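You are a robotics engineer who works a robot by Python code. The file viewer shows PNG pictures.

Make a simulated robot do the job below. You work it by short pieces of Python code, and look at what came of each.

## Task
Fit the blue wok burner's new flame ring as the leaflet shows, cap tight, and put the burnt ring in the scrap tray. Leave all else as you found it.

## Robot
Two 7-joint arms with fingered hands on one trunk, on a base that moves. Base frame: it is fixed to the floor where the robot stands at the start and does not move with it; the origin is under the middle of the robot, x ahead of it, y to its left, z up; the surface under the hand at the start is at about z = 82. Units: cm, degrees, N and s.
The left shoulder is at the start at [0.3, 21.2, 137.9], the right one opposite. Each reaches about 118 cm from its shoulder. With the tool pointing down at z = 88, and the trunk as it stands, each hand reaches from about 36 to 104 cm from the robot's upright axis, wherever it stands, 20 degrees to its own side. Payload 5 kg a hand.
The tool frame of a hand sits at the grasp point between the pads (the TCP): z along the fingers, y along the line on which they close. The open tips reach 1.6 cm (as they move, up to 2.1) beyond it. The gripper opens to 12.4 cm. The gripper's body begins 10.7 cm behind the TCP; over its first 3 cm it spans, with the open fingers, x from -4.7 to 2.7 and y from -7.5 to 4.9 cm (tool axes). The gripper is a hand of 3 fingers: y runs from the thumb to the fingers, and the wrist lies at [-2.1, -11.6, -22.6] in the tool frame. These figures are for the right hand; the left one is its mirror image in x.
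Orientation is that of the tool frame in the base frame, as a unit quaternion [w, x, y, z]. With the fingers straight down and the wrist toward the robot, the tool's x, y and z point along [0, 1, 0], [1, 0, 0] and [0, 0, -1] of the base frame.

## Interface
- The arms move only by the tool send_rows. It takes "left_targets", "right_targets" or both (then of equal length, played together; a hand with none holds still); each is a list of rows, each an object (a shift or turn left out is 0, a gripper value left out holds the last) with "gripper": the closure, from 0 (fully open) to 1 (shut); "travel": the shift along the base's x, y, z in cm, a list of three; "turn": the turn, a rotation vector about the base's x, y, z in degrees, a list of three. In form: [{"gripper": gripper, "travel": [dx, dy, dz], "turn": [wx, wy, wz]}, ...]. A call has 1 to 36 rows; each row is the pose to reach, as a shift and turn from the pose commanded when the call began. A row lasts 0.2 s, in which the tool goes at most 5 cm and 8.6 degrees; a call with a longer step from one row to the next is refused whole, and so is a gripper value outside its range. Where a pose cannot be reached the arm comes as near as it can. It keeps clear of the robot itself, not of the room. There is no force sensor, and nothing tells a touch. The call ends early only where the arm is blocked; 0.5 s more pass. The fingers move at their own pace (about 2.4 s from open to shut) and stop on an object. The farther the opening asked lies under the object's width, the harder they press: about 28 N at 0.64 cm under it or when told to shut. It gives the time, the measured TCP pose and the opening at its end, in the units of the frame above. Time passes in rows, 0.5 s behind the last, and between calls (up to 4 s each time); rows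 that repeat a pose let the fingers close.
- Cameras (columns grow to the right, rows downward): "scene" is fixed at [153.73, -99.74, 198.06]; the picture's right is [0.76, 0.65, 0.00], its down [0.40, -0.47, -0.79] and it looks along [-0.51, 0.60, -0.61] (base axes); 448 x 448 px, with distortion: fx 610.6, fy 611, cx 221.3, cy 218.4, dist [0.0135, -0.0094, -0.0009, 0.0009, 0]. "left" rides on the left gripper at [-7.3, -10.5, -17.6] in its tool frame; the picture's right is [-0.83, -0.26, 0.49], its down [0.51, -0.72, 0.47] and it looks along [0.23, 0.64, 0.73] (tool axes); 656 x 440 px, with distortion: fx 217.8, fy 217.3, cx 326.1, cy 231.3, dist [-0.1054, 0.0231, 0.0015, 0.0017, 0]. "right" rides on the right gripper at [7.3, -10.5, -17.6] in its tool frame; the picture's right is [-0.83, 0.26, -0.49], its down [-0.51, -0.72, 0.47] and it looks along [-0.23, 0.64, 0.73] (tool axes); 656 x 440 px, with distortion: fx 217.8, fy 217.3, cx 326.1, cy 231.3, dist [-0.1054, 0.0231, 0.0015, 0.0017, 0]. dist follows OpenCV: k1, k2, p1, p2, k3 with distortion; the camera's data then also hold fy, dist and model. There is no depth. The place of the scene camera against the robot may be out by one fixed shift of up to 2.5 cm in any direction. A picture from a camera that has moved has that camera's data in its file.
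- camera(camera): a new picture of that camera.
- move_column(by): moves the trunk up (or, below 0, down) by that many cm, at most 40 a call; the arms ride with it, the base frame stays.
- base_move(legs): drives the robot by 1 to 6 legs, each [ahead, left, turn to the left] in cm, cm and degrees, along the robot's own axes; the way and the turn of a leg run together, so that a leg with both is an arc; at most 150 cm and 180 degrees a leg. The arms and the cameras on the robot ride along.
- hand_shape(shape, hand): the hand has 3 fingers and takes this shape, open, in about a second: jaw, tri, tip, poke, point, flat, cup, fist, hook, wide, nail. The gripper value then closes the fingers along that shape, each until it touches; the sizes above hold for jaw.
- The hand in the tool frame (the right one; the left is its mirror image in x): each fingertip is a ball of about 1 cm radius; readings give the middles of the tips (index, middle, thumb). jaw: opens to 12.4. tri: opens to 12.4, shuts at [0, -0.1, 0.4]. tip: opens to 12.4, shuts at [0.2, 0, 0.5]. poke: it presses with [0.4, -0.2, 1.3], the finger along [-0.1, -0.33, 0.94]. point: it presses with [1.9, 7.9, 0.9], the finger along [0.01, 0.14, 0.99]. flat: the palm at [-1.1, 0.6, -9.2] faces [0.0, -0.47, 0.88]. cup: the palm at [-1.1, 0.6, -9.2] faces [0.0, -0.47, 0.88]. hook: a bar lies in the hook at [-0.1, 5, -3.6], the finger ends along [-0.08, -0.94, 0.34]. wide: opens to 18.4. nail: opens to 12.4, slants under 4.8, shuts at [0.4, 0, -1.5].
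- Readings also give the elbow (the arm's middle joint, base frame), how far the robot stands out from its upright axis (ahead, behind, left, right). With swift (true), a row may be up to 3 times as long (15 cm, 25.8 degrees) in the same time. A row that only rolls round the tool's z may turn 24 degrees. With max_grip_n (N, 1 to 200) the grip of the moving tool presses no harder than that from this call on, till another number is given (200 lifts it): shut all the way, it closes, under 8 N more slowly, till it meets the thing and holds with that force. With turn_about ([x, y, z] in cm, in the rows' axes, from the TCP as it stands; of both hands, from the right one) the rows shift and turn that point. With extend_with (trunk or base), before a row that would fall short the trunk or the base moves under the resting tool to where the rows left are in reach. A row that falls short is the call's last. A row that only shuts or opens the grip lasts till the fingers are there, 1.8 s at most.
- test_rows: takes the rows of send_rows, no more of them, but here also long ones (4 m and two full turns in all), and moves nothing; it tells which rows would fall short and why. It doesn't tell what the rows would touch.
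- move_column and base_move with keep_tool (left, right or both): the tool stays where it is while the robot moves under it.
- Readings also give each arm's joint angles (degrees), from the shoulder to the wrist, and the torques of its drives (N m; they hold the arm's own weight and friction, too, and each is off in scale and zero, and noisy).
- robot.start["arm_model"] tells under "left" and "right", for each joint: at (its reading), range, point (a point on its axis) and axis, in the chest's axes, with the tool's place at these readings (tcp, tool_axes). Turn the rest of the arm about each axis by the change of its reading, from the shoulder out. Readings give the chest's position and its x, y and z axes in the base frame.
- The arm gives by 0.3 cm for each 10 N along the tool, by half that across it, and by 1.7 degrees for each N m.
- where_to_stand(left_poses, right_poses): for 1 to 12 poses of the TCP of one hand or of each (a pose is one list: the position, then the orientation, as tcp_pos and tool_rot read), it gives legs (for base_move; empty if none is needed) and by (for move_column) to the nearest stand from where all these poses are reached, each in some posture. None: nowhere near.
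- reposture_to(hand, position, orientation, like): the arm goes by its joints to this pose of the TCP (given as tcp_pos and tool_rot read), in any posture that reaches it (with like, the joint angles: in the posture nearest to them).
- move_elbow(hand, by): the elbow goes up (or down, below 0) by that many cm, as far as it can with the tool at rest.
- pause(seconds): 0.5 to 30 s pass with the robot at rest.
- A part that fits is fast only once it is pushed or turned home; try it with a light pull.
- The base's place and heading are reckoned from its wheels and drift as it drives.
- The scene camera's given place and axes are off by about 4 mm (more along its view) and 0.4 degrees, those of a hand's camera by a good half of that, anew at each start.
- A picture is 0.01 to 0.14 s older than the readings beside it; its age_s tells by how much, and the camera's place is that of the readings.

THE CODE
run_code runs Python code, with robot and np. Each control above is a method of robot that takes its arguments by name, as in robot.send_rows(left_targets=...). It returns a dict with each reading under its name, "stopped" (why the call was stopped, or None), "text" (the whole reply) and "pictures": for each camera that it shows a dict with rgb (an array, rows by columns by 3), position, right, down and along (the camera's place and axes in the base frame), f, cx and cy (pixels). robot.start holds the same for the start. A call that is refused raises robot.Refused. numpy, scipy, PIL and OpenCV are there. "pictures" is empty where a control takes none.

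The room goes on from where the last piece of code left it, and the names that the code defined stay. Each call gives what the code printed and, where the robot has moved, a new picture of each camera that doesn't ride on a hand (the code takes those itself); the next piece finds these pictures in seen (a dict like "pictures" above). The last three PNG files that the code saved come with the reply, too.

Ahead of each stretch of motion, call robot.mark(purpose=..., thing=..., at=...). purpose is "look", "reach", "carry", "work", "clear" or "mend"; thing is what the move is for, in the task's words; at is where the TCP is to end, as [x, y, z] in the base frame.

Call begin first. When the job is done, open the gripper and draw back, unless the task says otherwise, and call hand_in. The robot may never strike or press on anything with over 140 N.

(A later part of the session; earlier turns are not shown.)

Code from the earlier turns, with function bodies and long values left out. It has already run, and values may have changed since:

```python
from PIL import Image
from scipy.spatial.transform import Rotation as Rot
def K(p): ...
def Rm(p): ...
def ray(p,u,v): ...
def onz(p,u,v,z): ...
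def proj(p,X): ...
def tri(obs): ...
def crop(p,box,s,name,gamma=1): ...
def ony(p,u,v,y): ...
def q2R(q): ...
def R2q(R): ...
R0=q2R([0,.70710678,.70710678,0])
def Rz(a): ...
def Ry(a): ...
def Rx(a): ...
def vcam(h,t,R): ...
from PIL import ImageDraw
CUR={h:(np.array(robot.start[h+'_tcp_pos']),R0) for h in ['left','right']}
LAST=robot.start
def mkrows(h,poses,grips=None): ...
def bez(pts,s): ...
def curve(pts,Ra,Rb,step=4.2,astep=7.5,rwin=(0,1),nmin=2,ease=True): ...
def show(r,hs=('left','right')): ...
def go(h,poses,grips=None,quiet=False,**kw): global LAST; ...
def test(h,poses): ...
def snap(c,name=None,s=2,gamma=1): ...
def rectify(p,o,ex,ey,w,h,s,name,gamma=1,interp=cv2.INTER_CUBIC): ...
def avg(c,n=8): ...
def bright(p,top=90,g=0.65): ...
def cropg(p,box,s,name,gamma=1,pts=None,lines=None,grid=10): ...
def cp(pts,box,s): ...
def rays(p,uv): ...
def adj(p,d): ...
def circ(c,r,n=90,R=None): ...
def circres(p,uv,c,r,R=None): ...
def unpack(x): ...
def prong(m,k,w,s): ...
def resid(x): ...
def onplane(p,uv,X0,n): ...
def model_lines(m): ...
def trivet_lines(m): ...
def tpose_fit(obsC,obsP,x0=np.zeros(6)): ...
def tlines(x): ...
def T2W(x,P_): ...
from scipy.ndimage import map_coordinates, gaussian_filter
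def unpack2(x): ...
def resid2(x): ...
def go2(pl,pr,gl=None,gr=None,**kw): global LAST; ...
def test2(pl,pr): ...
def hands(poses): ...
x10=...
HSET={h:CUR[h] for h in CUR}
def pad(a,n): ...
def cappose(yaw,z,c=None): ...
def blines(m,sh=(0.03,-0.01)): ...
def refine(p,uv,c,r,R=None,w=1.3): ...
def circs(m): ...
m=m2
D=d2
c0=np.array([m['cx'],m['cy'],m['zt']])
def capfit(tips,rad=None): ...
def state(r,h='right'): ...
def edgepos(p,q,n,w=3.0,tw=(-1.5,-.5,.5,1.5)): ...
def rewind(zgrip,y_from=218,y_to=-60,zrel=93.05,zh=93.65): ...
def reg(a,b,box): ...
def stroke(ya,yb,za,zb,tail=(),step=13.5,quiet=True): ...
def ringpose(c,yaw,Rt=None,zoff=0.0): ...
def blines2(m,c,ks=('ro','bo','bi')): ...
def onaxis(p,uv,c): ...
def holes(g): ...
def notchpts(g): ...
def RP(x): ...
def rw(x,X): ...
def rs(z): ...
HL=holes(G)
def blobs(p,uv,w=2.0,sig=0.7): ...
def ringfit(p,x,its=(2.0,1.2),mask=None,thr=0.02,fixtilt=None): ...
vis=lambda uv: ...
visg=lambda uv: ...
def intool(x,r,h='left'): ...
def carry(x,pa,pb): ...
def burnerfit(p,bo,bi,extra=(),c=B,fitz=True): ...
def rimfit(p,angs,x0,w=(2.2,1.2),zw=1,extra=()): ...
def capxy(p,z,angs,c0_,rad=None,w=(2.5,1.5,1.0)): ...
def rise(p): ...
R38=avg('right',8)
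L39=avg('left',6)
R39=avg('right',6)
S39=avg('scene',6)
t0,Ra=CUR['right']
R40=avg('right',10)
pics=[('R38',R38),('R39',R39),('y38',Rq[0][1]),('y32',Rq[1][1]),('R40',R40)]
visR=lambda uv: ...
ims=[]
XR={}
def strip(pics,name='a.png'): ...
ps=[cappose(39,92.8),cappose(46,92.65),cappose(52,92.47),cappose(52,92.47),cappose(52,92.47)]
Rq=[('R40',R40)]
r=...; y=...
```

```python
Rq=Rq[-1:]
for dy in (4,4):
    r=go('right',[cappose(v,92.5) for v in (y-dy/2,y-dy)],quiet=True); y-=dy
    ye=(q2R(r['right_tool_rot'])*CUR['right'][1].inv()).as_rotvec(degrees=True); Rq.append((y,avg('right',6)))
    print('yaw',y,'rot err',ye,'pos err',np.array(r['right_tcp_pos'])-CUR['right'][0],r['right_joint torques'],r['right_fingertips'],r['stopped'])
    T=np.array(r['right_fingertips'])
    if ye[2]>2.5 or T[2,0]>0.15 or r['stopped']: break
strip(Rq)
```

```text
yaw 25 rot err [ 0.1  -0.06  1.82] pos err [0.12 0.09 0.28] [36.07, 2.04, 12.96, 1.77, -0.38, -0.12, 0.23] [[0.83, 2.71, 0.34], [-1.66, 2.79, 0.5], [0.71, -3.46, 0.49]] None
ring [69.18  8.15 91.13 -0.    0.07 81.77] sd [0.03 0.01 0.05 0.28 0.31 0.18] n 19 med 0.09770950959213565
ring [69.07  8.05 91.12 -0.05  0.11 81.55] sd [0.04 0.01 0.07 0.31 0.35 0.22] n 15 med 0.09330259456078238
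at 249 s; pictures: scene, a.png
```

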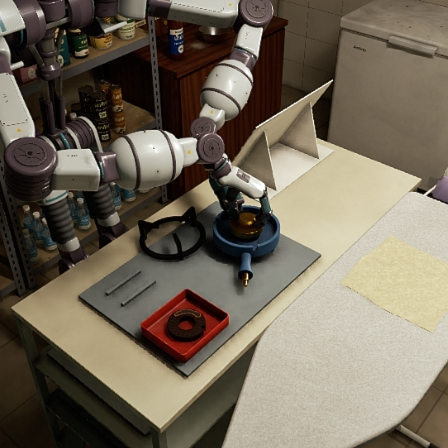

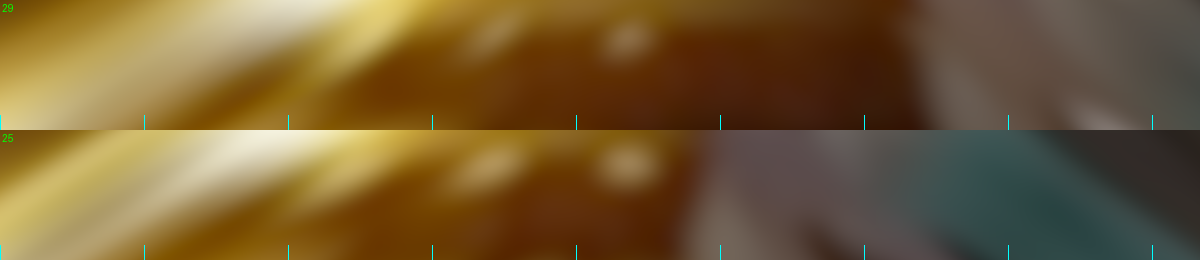

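```python
# the support as it stands, from the left picture taken at the rim and the scene
xs=x10.copy(); xs[2]-=1.9; xs[3:5]=[1,-1.7]
a39=adj(L39,D['L']); cropg(a39,(400,120,656,400),5,'a.png',0.5,lines=tlines(xs))
def grasps(x):
    Rt=Rot.from_rotvec(x[3:],degrees=True); cz=np.array([m['cx'],m['cy'],0])
    RA=Rt*Rz(m['th']+90)*Rx(15)*R0; tA=T2W(x,cz+Rz(m['th']).apply([7.2,0,m['zt']+3.6]))-RA.apply([0,0,0.42])
    RB=Rt*Rz(m['th']+30)*R0; tB=T2W(x,cz+Rz(m['th']+120).apply([5.3,0,m['zt']+3.42]))-RB.apply([0,0,0.42])
    return (tB,RB),(tA,RA)
(tB,RB),(tA,RA)=grasps(xs); print(tB,tA,HSET['left'][0],HSET['right'][0])
tl,Rl_=CUR['left']; tr,Rr_=CUR['right']
preA=tA-RA.apply([0,0,4.8]); preB=tB+[0,0,4.8]
pr=curve([tr,tr+[0,0,8],[66,-4,101],preA-RA.apply([0,0,5]),preA],Rr_,RA,step=3.0,rwin=(.1,.8))
pl=curve([tl,tl+[0,0,7],[54,8,96],preB+[0,0,3],preB],Rl_,RB,step=2.4,rwin=(.25,.95))
k=3; n=max(len(pr),len(pl)+k); pl=pad([(tl,Rl_)]*k+pl,n); pr=pad(pr,n)
SP=np.array([[0,0,-1,2.5],[-.3,3,-4,2.8],[-.3,3,-9,3.2],[0,-4,-6,2.5],[-1,-2,-12,4],[-1.5,-6,-17,4],[-2.1,-11.6,-22.6,6],[7.3,-10.5,-17.6,2.5]])
def clear2(a,b):
    A=a[0]+a[1].apply(SP[:,:3]*[-1,1,1]); Bq=b[0]+b[1].apply(SP[:,:3]); return (np.linalg.norm(A[:,None]-Bq[None],axis=2)-SP[:,3,None]-SP[None,:,3]).min()
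for a,b in zip(pl,pr): print(a[0],b[0],round(clear2(a,b),1))
test2(pl+[(tB,RB)],pr+[(tA,RA)])
```

```text
[51.47  1.16 88.41] [57.62 -7.91 88.6 ] [51.6   1.29 88.57] [57.88 -8.19 88.61]
[60.43 10.99 89.19] [68.93  8.03 94.1 ] 2.3
[60.43 10.99 89.19] [68.51  6.61 96.58] 3.7
[60.43 10.99 89.19] [67.69  4.29 98.16] 5.2
[60.34 10.95 90.43] [66.61  1.69 98.96] 6.3
[59.68 10.57 92.55] [65.33 -0.93 99.17] 7.4
[58.37  9.68 94.14] [63.86 -3.46 98.9 ] 8.3
[56.78  8.36 95.07] [62.23 -5.77 98.13] 8.5
[55.21  6.79 95.5 ] [60.49 -7.66 96.74] 8.3
[53.77  5.05 95.55] [58.95 -8.67 94.51] 7.6
[52.51  3.2  95.22] [58.55 -8.63 93.25] 6.4
[51.6   1.47 94.15] [58.55 -8.63 93.25] 5.2
[51.47  1.16 93.21] [58.55 -8.63 93.25] 5.0
every row is in reach
left fingertips at the last pose, as now bent (base frame): [[52.4, 0.1, 87.9], [52.5, 2.5, 87.9], [49.8, 1.1, 88.0]]
right fingertips at the last pose, as now bent (base frame): [[58.4, -5.1, 88.5], [60.5, -6.2, 87.8], [55.3, -10.5, 88.3]]
at 249 s; pictures: scene, a.png
```

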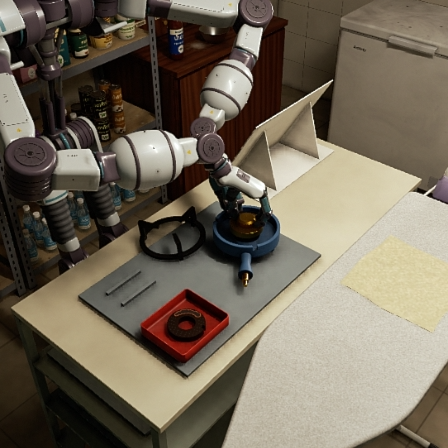

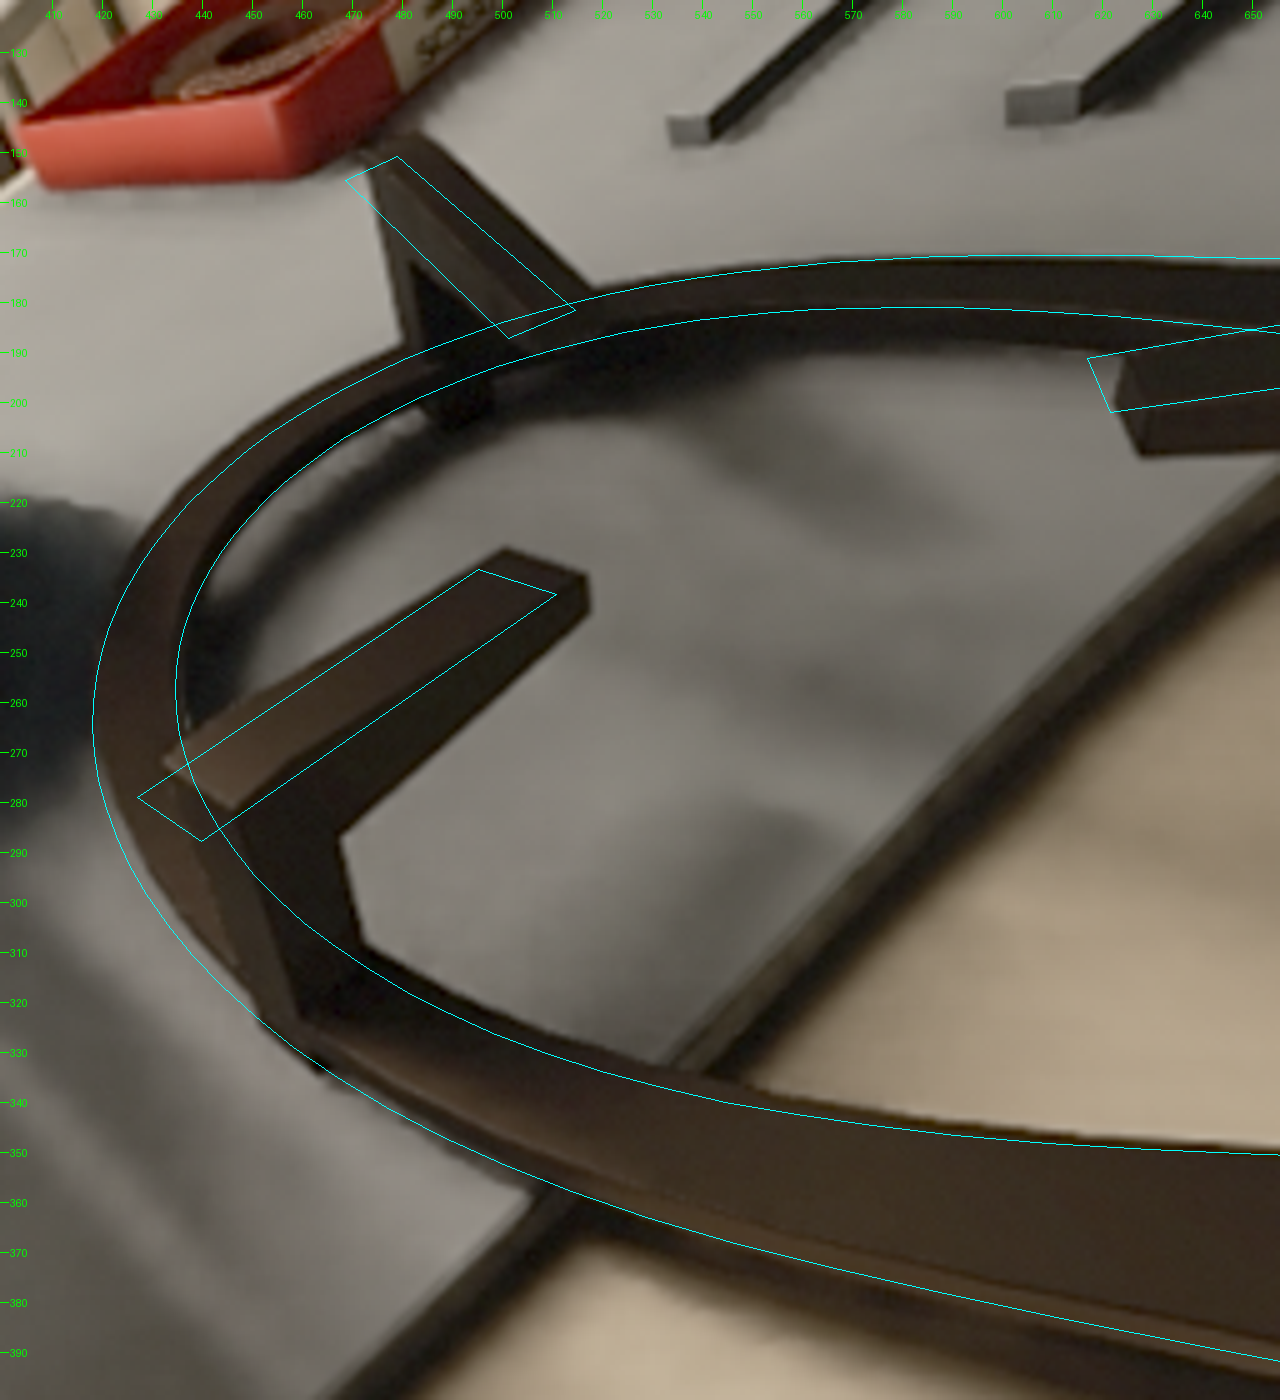

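```python
robot.mark(purpose='clear',thing='cap',at=[68.5,6.6,96.6])
r=robot.send_rows(right_targets=[{'gripper':.45}],left_targets=[{'gripper':1}])
robot.mark(purpose='reach',thing='pan support',at=[float(v) for v in tA])
gl=[.74]*n; gr=[.45,.45]+list(np.minimum(.75,np.linspace(.5,.95,n-2)))
r=go2(pl,pr,gl,gr)
L41=avg('left',6); R41=avg('right',6); S41=avg('scene',8); al=adj(L41,D['L']); ar=adj(R41,D['R'])
cropg(ar,(120,150,380,400),5,'a.png',0.5,lines=tlines(xs))
cropg(al,(270,140,530,390),5,'b.png',0.5,lines=tlines(xs))
cropg(adj(S41,D['S']),(200,185,290,295),9,'c.png',0.55);
```

```text
t 253.7 stopped None
left [51.55, 1.0, 93.18] [0.005, 0.714, 0.7, 0.015] open 3.53 J [88.8, 33.2, -113.7, 125.6, 28.5, -80.5, 105.8] elb [41.76, 44.71, 130.61] tq [31.46, 1.45, 18.54, 7.67, -1.44, 0.14, -0.09]
right [58.51, -8.38, 93.26] [-0.114, 0.264, 0.957, 0.046] open 2.95 J [71.4, 50.3, -85.5, 102.9, 92.3, -42.5, -11.9] elb [30.25, -55.94, 123.69] tq [33.16, 7.15, 15.39, 2.42, 0.77, 1.04, -0.26]
left err [ 0.08 -0.16 -0.03] [-0.19  0.08 -0.07] [[-0.89, 2.59, 0.44], [1.63, 2.66, 0.47], [-0.06, -2.71, 0.3]]
right err [-0.04  0.25  0.01] [-0.12  0.05  0.01] [[0.78, 2.55, 0.5], [-1.48, 2.51, 0.51], [-0.02, -2.61, 0.43]]
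at 254 s; pictures: scene, a.png, b.png, c.png
```

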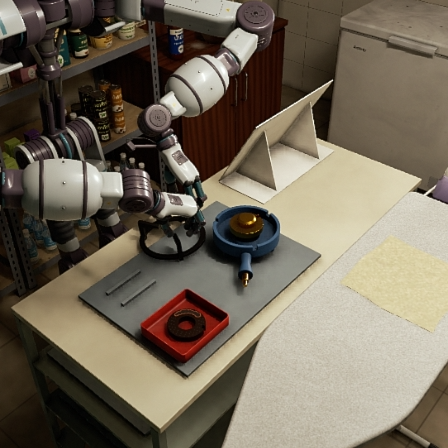

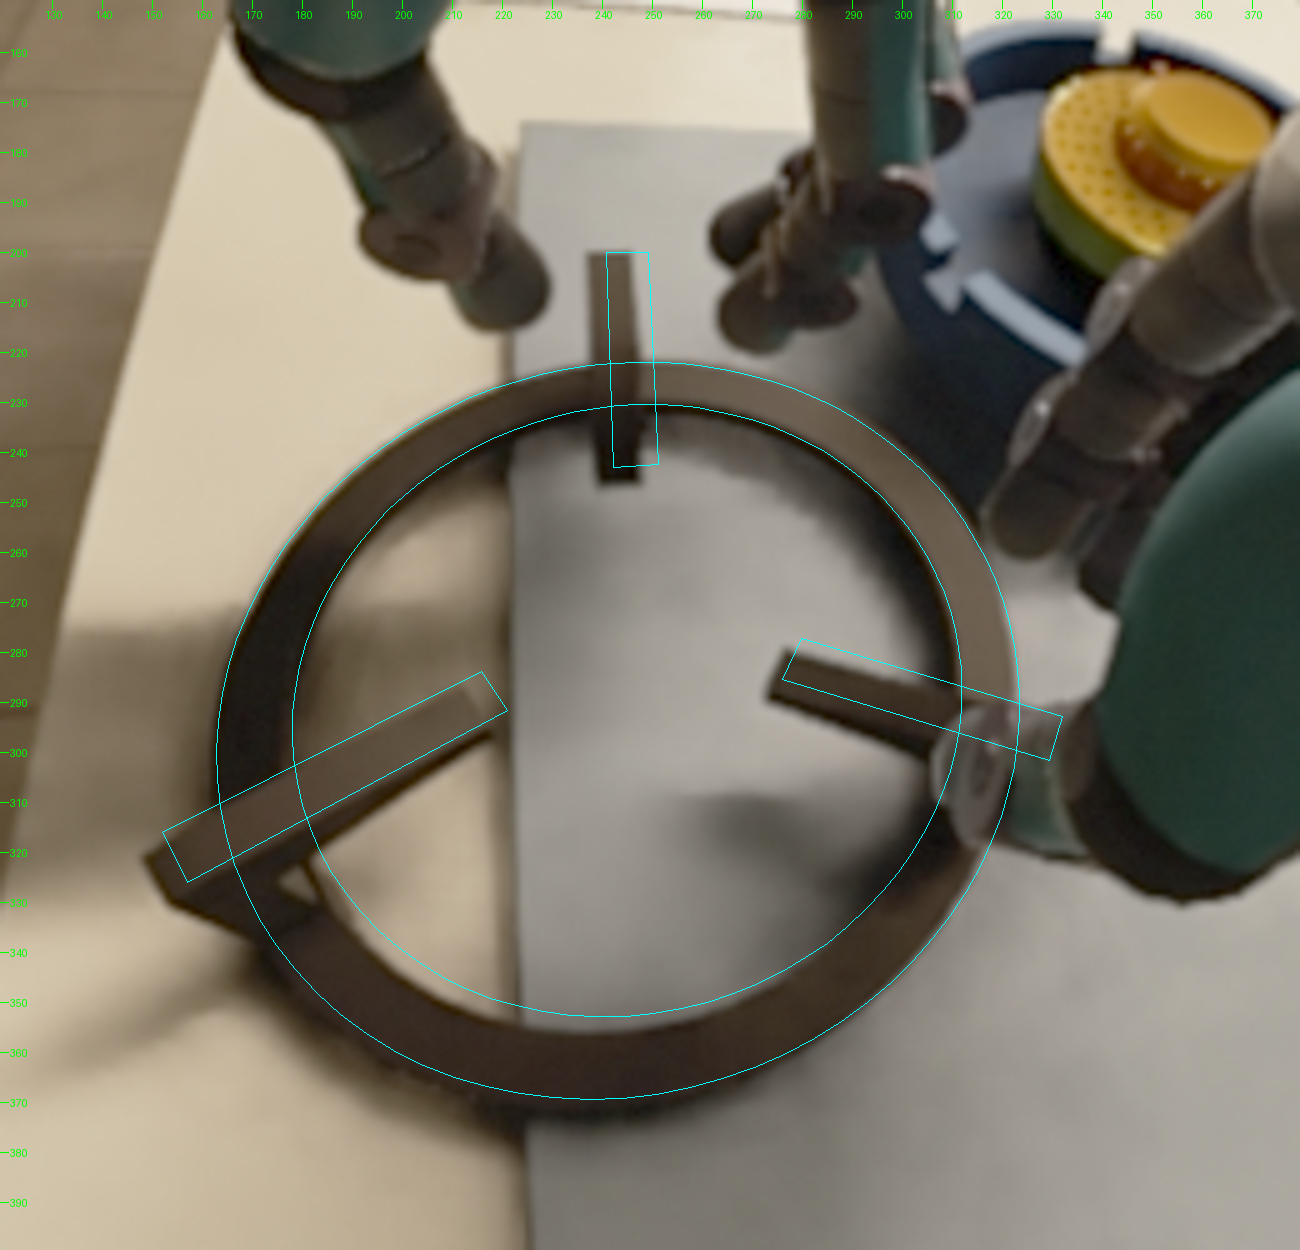

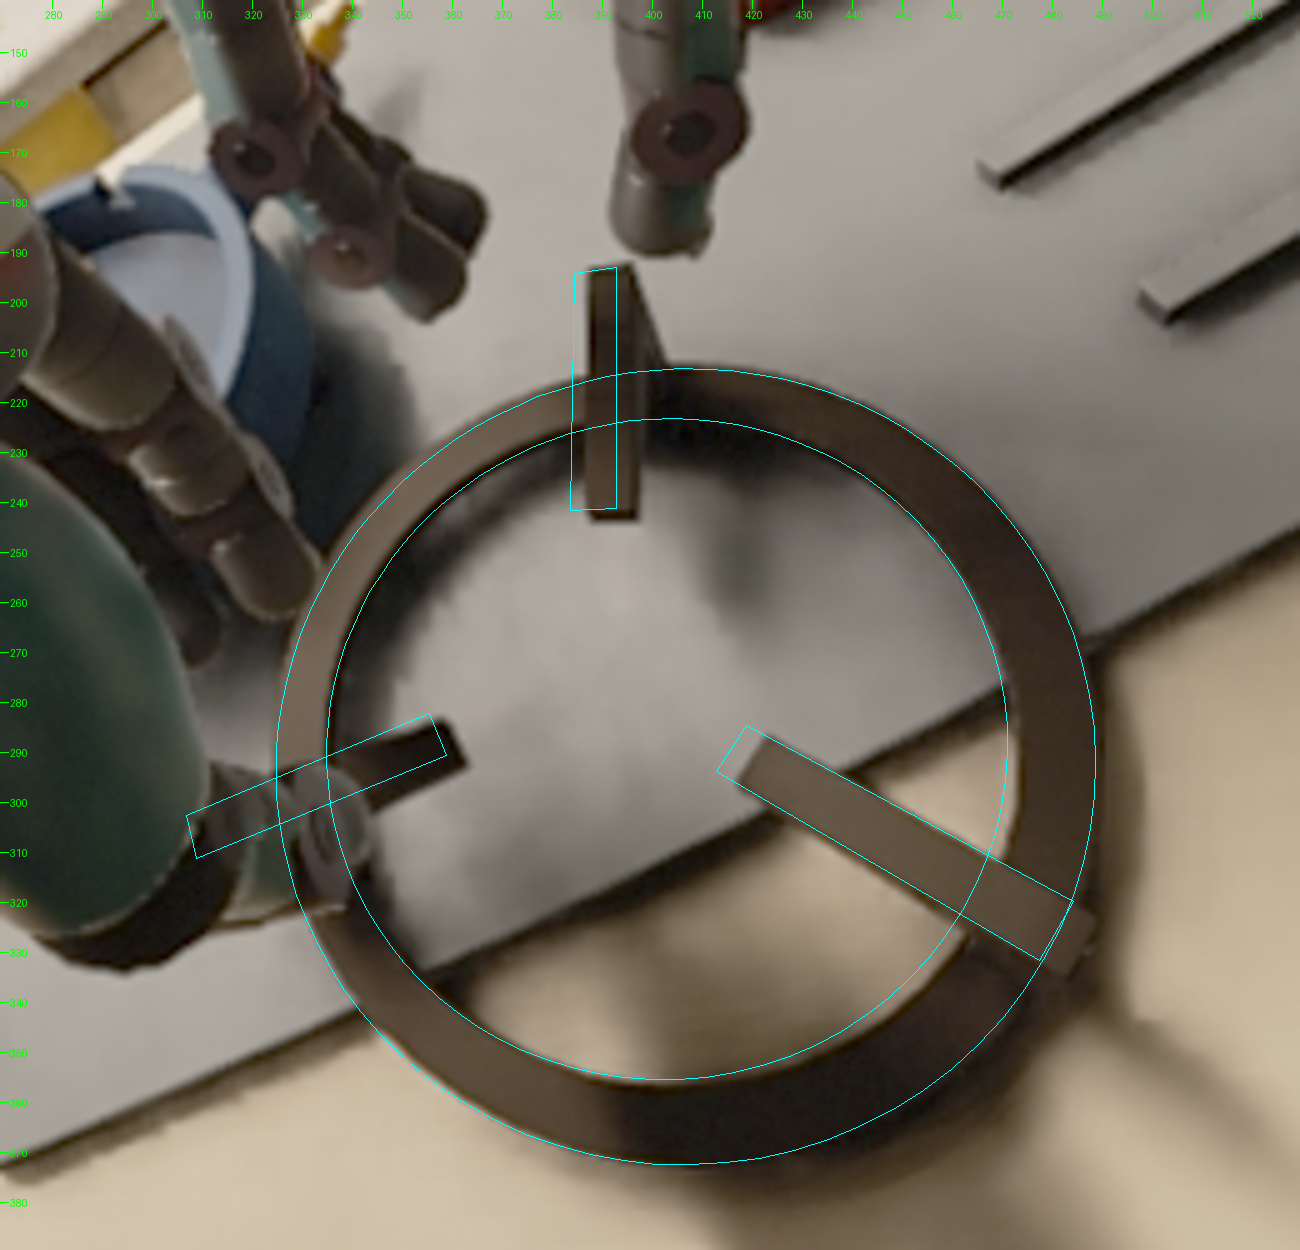

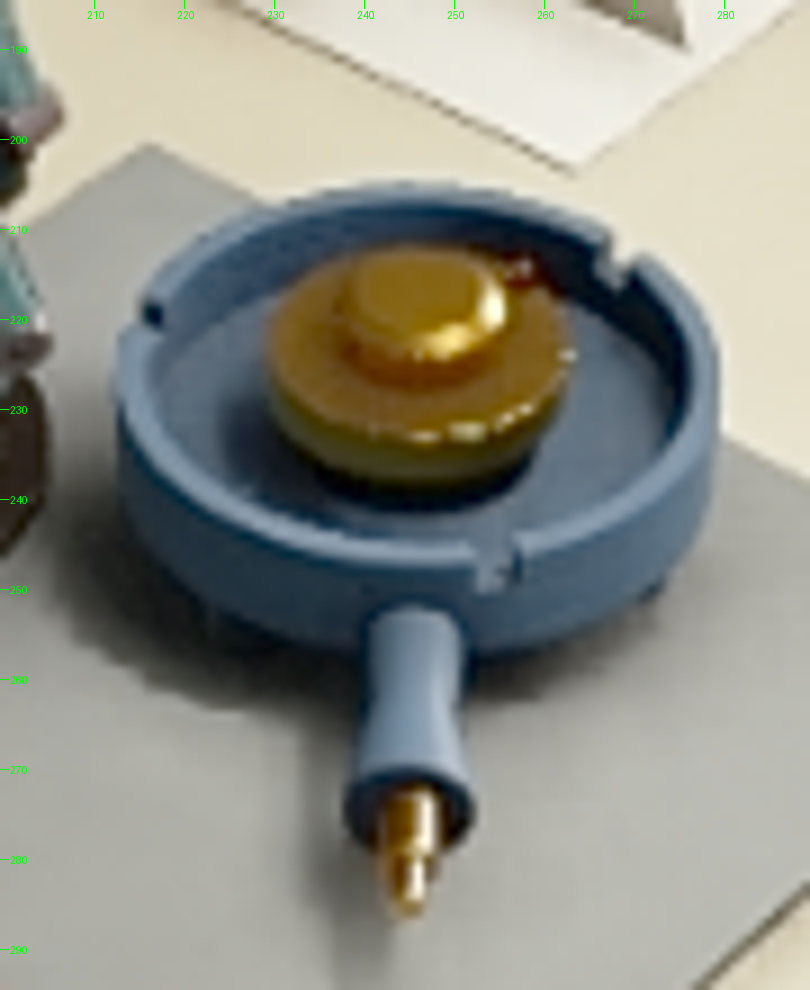

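```python
br2=((120,150),5); bl2=((270,140),5)
xs=tpose_fit([(ar,'to',cp([(480,398),(330,490),(240,620),(216,780),(770,380),(900,452),(990,570)],*br2)),(ar,'ti',cp([(400,985),(590,1035),(760,1000),(880,905)],*br2)),
(al,'to',cp([(500,412),(380,500),(300,640),(800,383),(950,460),(1060,590),(400,1062),(550,1143)],*bl2)),(al,'ti',cp([(1018,770),(880,1020),(680,1085),(500,1040)],*bl2))],
[(ar,(1,'o',1),cp([(588,253)],*br2)),(ar,(1,'o',-1),cp([(631,251)],*br2)),(ar,(2,'o',-1),cp([(143,858)],*br2)),(ar,(2,'o',1),cp([(168,902)],*br2)),(ar,(0,'i',1),cp([(787,648)],*br2)),(ar,(0,'i',-1),cp([(767,690)],*br2)),
(al,(0,'o',1),cp([(588,267)],*bl2)),(al,(0,'o',-1),cp([(631,262)],*bl2)),(al,(0,'i',1),cp([(585,512)],*bl2)),(al,(0,'i',-1),cp([(633,511)],*bl2)),(al,(2,'i',1),cp([(766,737)],*bl2)),(al,(2,'i',-1),cp([(736,784)],*bl2)),(al,(2,'o',1),cp([(1096,917)],*bl2)),(al,(2,'o',-1),cp([(1062,975)],*bl2))],xs)
(tB,RB),(tA,RA)=grasps(xs); print(tB,tA)
tB=tB+[-.05,.1,-0.02]; tA=tA+[0,-.12,-0.02]
pl=[(tB+[0,0,z],RB) for z in (3.7,2.0,0.6,0,0,0)]; pr=[(tA-RA.apply([0,0,z]),RA) for z in (3.7,2.0,0.6,0,0,0)]
g=[.75,.75,.75,.78,1,1]
r=go2(pl,pr,g,g)
L42=avg('left',4); R42=avg('right',4)
cropg(adj(R42,D['R']),(120,140,380,390),4,'a.png',0.5,lines=tlines(xs))
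cropg(adj(L42,D['L']),(270,140,530,390),4,'b.png',0.5,lines=tlines(xs));
```

```text
pose [-17.51 -13.05  -6.24   2.12  -3.7   -0.86] rms 0.7772246760797235
[51.13  0.92 88.56] [57.27 -8.17 88.79]
t 256.6 stopped None
left [51.13, 0.93, 88.32] [0.01, 0.713, 0.7, 0.037] open 0.67 J [84.9, 31.0, -117.0, 122.9, 21.5, -81.3, 108.6] elb [41.87, 42.95, 127.53] tq [32.49, 0.43, 18.98, 6.77, -1.82, -0.22, 0.07]
right [57.49, -8.26, 88.71] [-0.098, 0.264, 0.958, 0.062] open 0.42 J [67.1, 50.2, -86.1, 102.4, 89.0, -37.1, -13.4] elb [29.41, -55.61, 121.8] tq [32.78, 7.18, 14.4, 6.24, 1.36, 0.97, -0.24]
left err [ 0.05 -0.09 -0.22] [ 0.06 -0.11  0.07] [[-0.79, 1.09, 0.47], [1.46, 1.2, 0.52], [-0.03, -1.43, 0.32]]
right err [ 0.22  0.03 -0.06] [ 0.04 -0.19 -0.2 ] [[1.38, 0.88, 0.51], [-1.48, 1.08, 0.42], [0.24, -1.6, 0.37]]
at 257 s; pictures: scene, a.png, b.png
```

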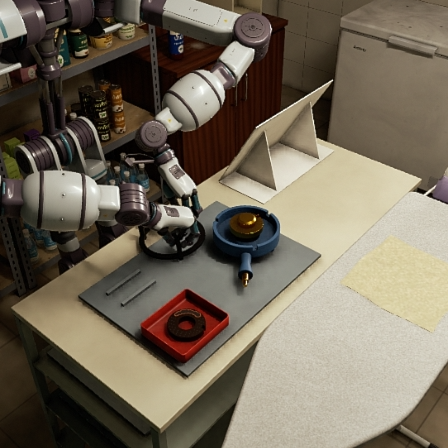

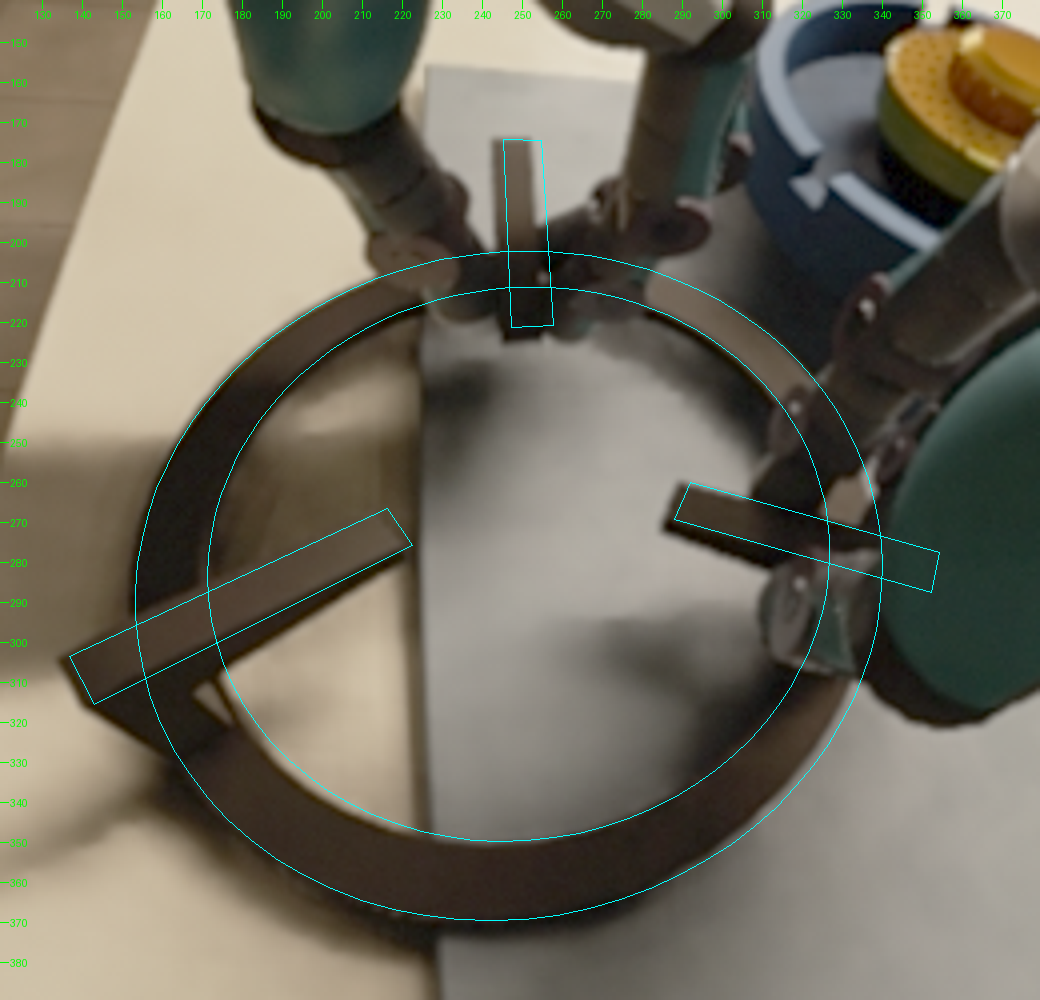

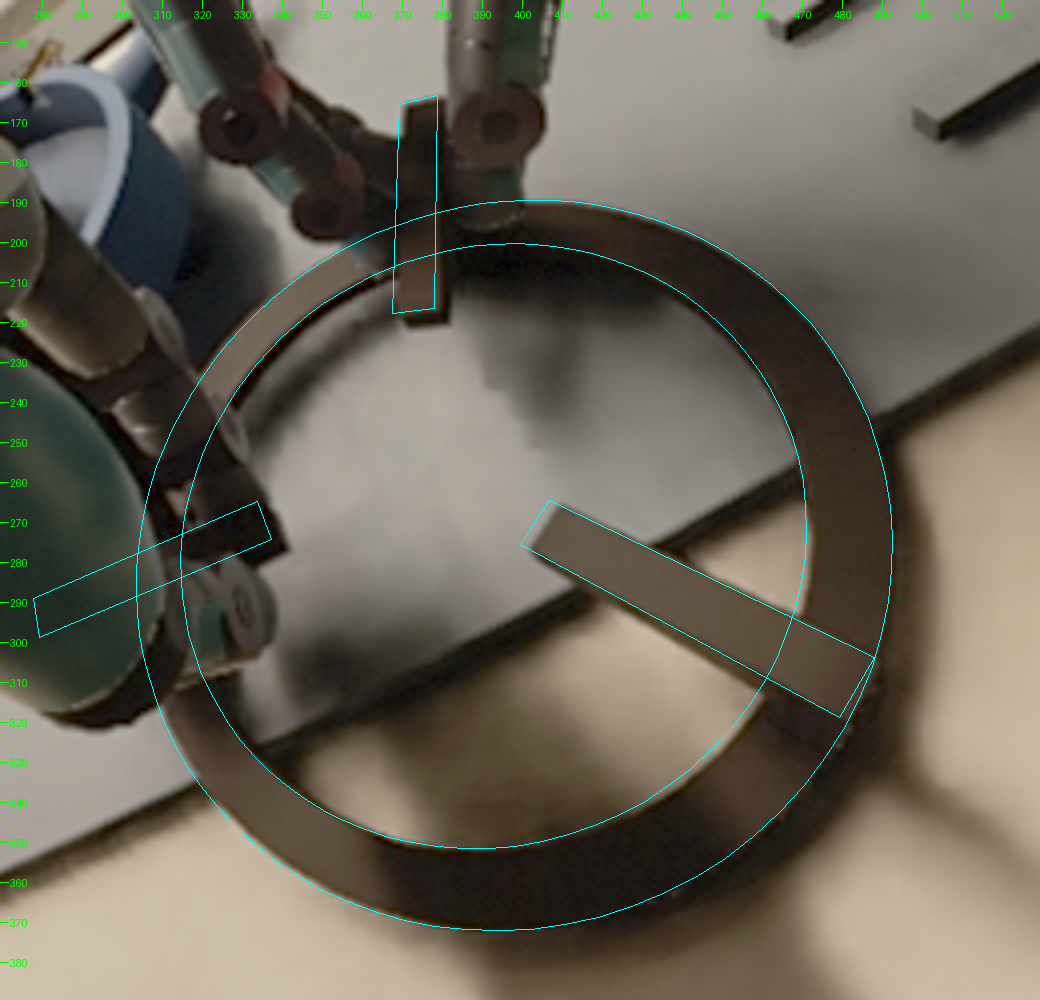

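```python
import inspect
print(m); print(xs,c0); print({h:(CUR[h][0],CUR[h][1].as_quat()) for h in CUR})
```

```text
{'cx': np.float64(68.79660473918901), 'cy': np.float64(8.810255241633236), 'zt': np.float64(90.7654141544291), 'Ro': np.float64(9.80859134942433), 'Ri': np.float64(8.206493424502648), 'th': np.float64(-30.263873316842318), 'po': np.float64(9.7858688825896), 'pz': np.float64(95.57535176174146), 'pw': np.float64(1.0866533863326224), 'pi': np.float64(3.659489906490633), 'piz': np.float64(94.4398816024863), 'zr': np.float64(90.98206267479418), 'rr': np.float64(4.79927552296324), 'zb': np.float64(89.30705358059463), 'zc': np.float64(93.03301492523012), 'rcf': np.float64(2.1371019578876647), 'zg': np.float64(92.32123813726938), 'rcg': np.float64(2.638065859283778), 'nx': np.float64(62.919694713390825), 'ny': np.float64(-22.84154667573685), 'nz': np.float64(85.24448546416113), 'ntx': np.float64(1.237066003296655), 'nty': np.float64(5.998969105552451), 'nri': np.float64(2.1894591301894506), 'zo': np.float64(89.99470423187904), 'bo': np.float64(9.623602940018733), 'bi': np.float64(8.69402000318056)}
[-17.51 -13.05  -6.24   2.12  -3.7   -0.86] [68.8   8.81 90.77]
{'left': (array([51.08,  1.02, 88.54]), array([0.71, 0.7 , 0.04, 0.01])), 'right': (array([57.27, -8.29, 88.77]), array([ 0.26,  0.96,  0.06, -0.1 ]))}
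at 257 s; pictures: none, as the robot has not moved
```

```python
pL=adj(avg('left',4),D['L']); pR=adj(avg('right',4),D['R']); pS=adj(avg('scene',4),D['S'])
cropg(pL,(200,100,560,420),3,'a.png',0.7,lines=tlines(xs))
cropg(pR,(90,100,450,420),3,'b.png',0.7,lines=tlines(xs))
cropg(pS,(100,130,330,320),4,'c.png',0.8)
print(LAST['text'])
```

```text
t: 256.6
left_tcp_pos: [51.13, 0.93, 88.32]
left_tool_rot: [0.01, 0.713, 0.7, 0.037]
left_opening: 0.67
left_shape: jaw
left_fingertips: [[-0.79, 1.09, 0.47], [1.46, 1.2, 0.52], [-0.03, -1.43, 0.32]]
left_joint angles: [84.9, 31.0, -117.0, 122.9, 21.5, -81.3, 108.6]
left_joint torques: [32.49, 0.43, 18.98, 6.77, -1.82, -0.22, 0.07]
left_elbow: [41.87, 42.95, 127.53]
right_tcp_pos: [57.49, -8.26, 88.71]
right_tool_rot: [-0.098, 0.264, 0.958, 0.062]
right_opening: 0.42
right_shape: jaw
right_fingertips: [[1.38, 0.88, 0.51], [-1.48, 1.08, 0.42], [0.24, -1.6, 0.37]]
right_joint angles: [67.1, 50.2, -86.1, 102.4, 89.0, -37.1, -13.4]
right_joint torques: [32.78, 7.18, 14.4, 6.24, 1.36, 0.97, -0.24]
right_elbow: [29.41, -55.61, 121.8]
left joints allow a turn about the tool's z of: [80.0, -80.0]
right joints allow a turn about the tool's z of: [170.0, -170.0]
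trunk travel left (down, up): [-56.3, 0.0]
robot x, y, heading: [0.17, -0.2, 0.1]
stands out: [64.5, 26.0, 51.8, 63.9]
chest position: [-1.68, -0.04, 138.13]
chest axes: [[0.9931, 0.0, -0.1173], [0.0, 1.0, 0.0001], [0.1173, -0.0001, 0.9931]]
at 257 s; pictures: a.png, b.png, c.png
```

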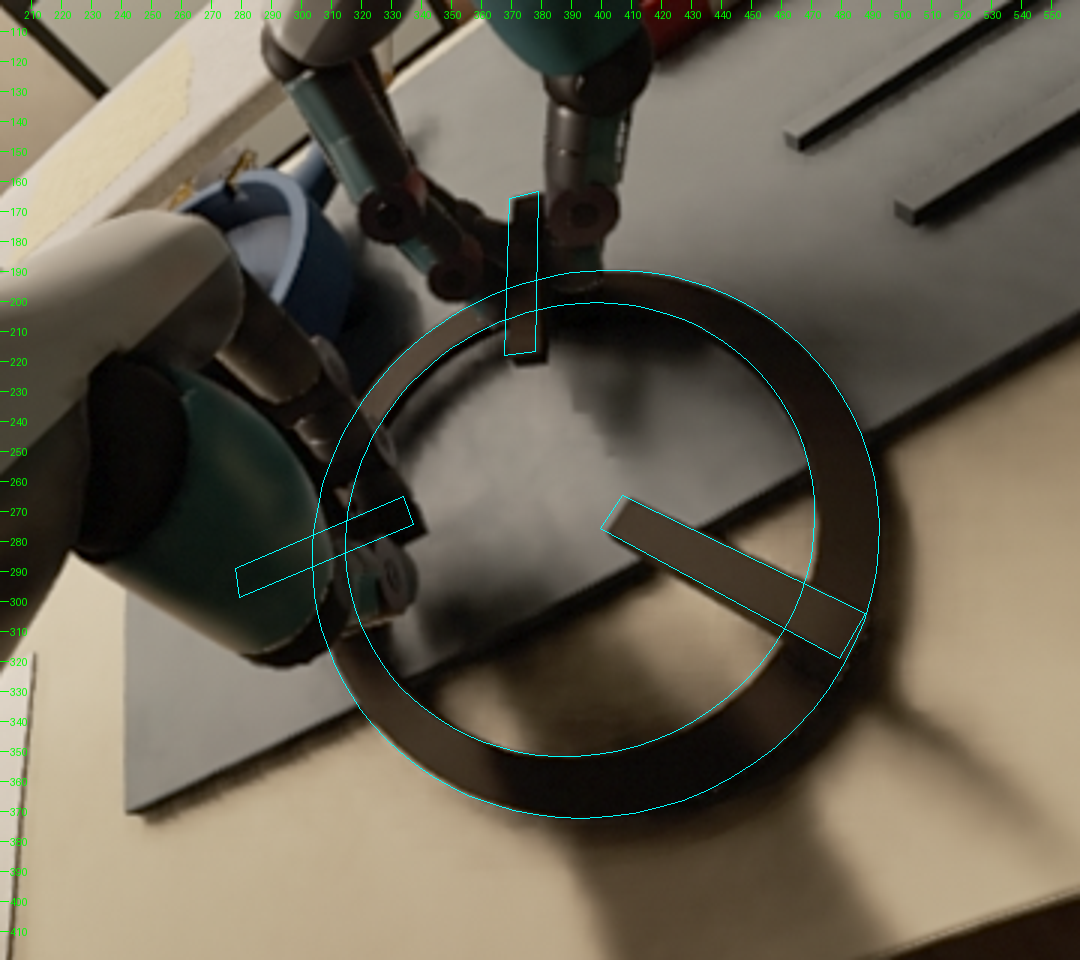

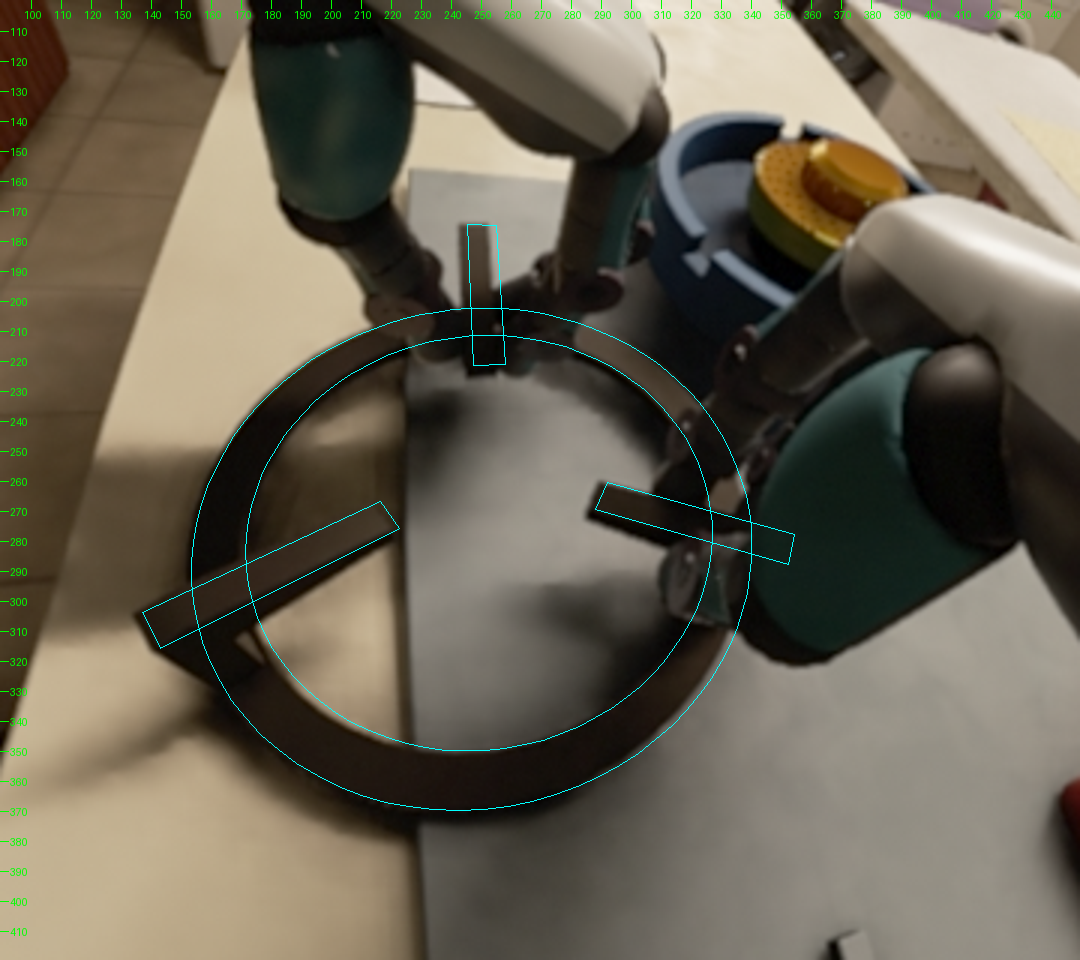

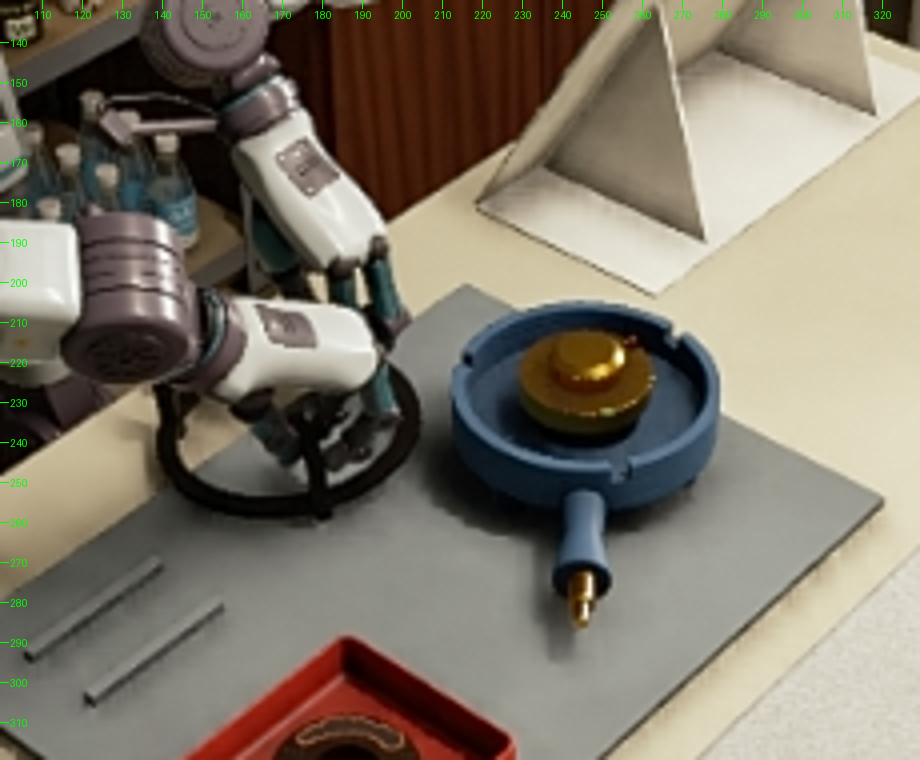

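```python
xb=rimfit(pS,np.r_[np.arange(-25,70,6),np.arange(95,190,6),np.arange(215,310,6)],[69.2,8.08,90.05],w=(2,1.2),zw=30)
xs2=xs.copy(); xs2[:2]+=[-0.1,-0.15]
TC=c0+xs2[:3]; TR=Rot.from_rotvec(xs2[3:],degrees=True)
HT={h:(TR.inv().apply(CUR[h][0]-TC),TR.inv()*CUR[h][1]) for h in CUR}
Cb=np.array([69.2,8.08,90.77]); dth=-37.5-m['th']
Rpre=Rz(dth)*Rot.from_rotvec([-2,3,0],degrees=True)
pre=Cb+[0,0,4.6]
path=[(TC+[0,0,0.8],TR),(TC+[0,0,2.2],TR)]
path+=curve([TC+[0,0,2.2],TC+[0,0,13],TC+[0,0,17.],pre+[-2,-1.4,4.5],pre],TR,Rpre,step=2.8,astep=3,rwin=(0,0.7))
for c,R in path: print(np.round(c,1),np.round(R.as_rotvec(degrees=True),1),'dist',np.round(np.linalg.norm(c[:2]-Cb[:2]),1))
pl,pr=hands(path); test2(pl,pr)
fin=hands([(Cb,Rz(dth)*Rot.from_rotvec([-4,6,0],degrees=True))]); test2(pl+fin[0],pr+fin[1]); print(fin)
```

```text
rim [69.32  8.19 90.  ] med 0.08 mean o/i 0.02 0.03
[51.2 -4.4 85.3] [ 2.1 -3.7 -0.9] dist 21.9
[51.2 -4.4 86.7] [ 2.1 -3.7 -0.9] dist 21.9
[51.2 -4.4 88.2] [ 1.9 -3.3 -1.3] dist 21.9
[51.3 -4.3 90.8] [ 1.4 -2.4 -2. ] dist 21.8
[51.6 -4.1 93.5] [ 0.9 -1.6 -2.8] dist 21.5
[52.4 -3.6 95.9] [ 0.5 -0.8 -3.6] dist 20.4
[54.  -2.5 97.7] [-0.  -0.  -4.3] dist 18.5
[56.  -1.1 98.7] [-0.5  0.8 -5.1] dist 16.1
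[58.1  0.4 99.1] [-0.9  1.6 -5.8] dist 13.5
[60.3  1.9 99.1] [-1.4  2.4 -6.6] dist 10.8
[62.5  3.4 98.9] [-1.8  3.1 -7.2] dist 8.2
[64.6  4.9 98.4] [-1.8  3.1 -7.2] dist 5.6
[66.7  6.3 97.6] [-1.8  3.1 -7.2] dist 3.1
[68.6  7.6 96.3] [-1.8  3.1 -7.2] dist 0.8
[69.2  8.1 95.4] [-1.8  3.1 -7.2] dist 0.0
every row is in reach
left fingertips at the last pose, as now bent (base frame): [[71.1, 12.6, 98.4], [71.5, 14.9, 98.3], [68.7, 13.8, 98.7]]
right fingertips at the last pose, as now bent (base frame): [[74.8, 5.4, 99.0], [77.1, 3.7, 98.3], [74.2, 2.7, 98.9]]
every row is in reach
left fingertips at the last pose, as now bent (base frame): [[71.3, 12.7, 93.6], [71.7, 15.0, 93.4], [68.9, 13.9, 94.0]]
right fingertips at the last pose, as now bent (base frame): [[75.0, 5.5, 94.2], [77.2, 3.8, 93.3], [74.4, 2.8, 94.2]]
[[(array([70.37, 13.78, 94.15]), Rotation.from_matrix(array([[ 0.13,  0.99, -0.11],
                            [ 0.99, -0.13, -0.06],
                            [-0.07, -0.1 , -0.99]])))], [(array([75.52,  3.86, 94.3 ]), Rotation.from_matrix(array([[-0.73,  0.6 , -0.31],
                            [ 0.6 ,  0.79,  0.1 ],
                            [ 0.31, -0.11, -0.94]])))]]
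at 257 s; pictures: scene
```

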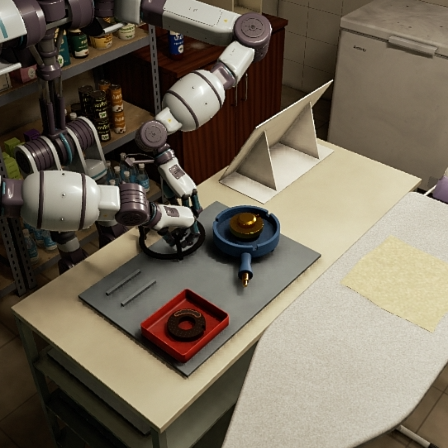

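```python
robot.mark(purpose='carry',thing='pan support',at=[float(v) for v in pl[-1][0]])
r=go2(pl,pr)
pL=adj(avg('left',6),D['L']); pR=adj(avg('right',6),D['R']); pS=adj(avg('scene',4),D['S'])
xp=np.r_[pre-c0,Rpre.as_rotvec(degrees=True)]
cropg(pL,(260,130,540,400),4,'a.png',0.7,lines=tlines(xp))
cropg(pR,(110,130,390,400),4,'b.png',0.7,lines=tlines(xp))
cropg(pS,(185,160,305,295),7,'c.png',0.8,lines=tlines(xp))
```

```text
t 260.1 stopped None
left [70.27, 13.6, 98.96] [-0.008, 0.751, 0.659, -0.027] open 0.62 J [97.9, 44.4, -111.1, 104.6, 51.8, -52.0, 70.8] elb [36.92, 51.98, 137.34] tq [39.29, 0.56, 25.44, -0.29, -1.57, 0.95, 0.13]
right [75.64, 3.67, 99.16] [-0.147, 0.321, 0.936, 0.021] open 0.31 J [79.8, 26.0, -82.6, 72.4, 96.8, -53.6, -8.4] elb [42.8, -39.13, 125.27] tq [45.85, 0.18, 16.37, 3.65, 1.72, 0.58, -0.29]
left err [ 0.09 -0.08 -0.01] [ 0.26 -0.3   0.03] [[-0.67, 1.02, 0.55], [1.47, 1.07, 0.42], [0.07, -1.57, 0.26]]
right err [ 0.32 -0.09  0.03] [0.19 0.11 0.05] [[1.44, 0.75, 0.56], [-1.48, 1.08, 0.42], [0.37, -1.76, 0.37]]
at 260 s; pictures: scene, a.png, b.png, c.png
```

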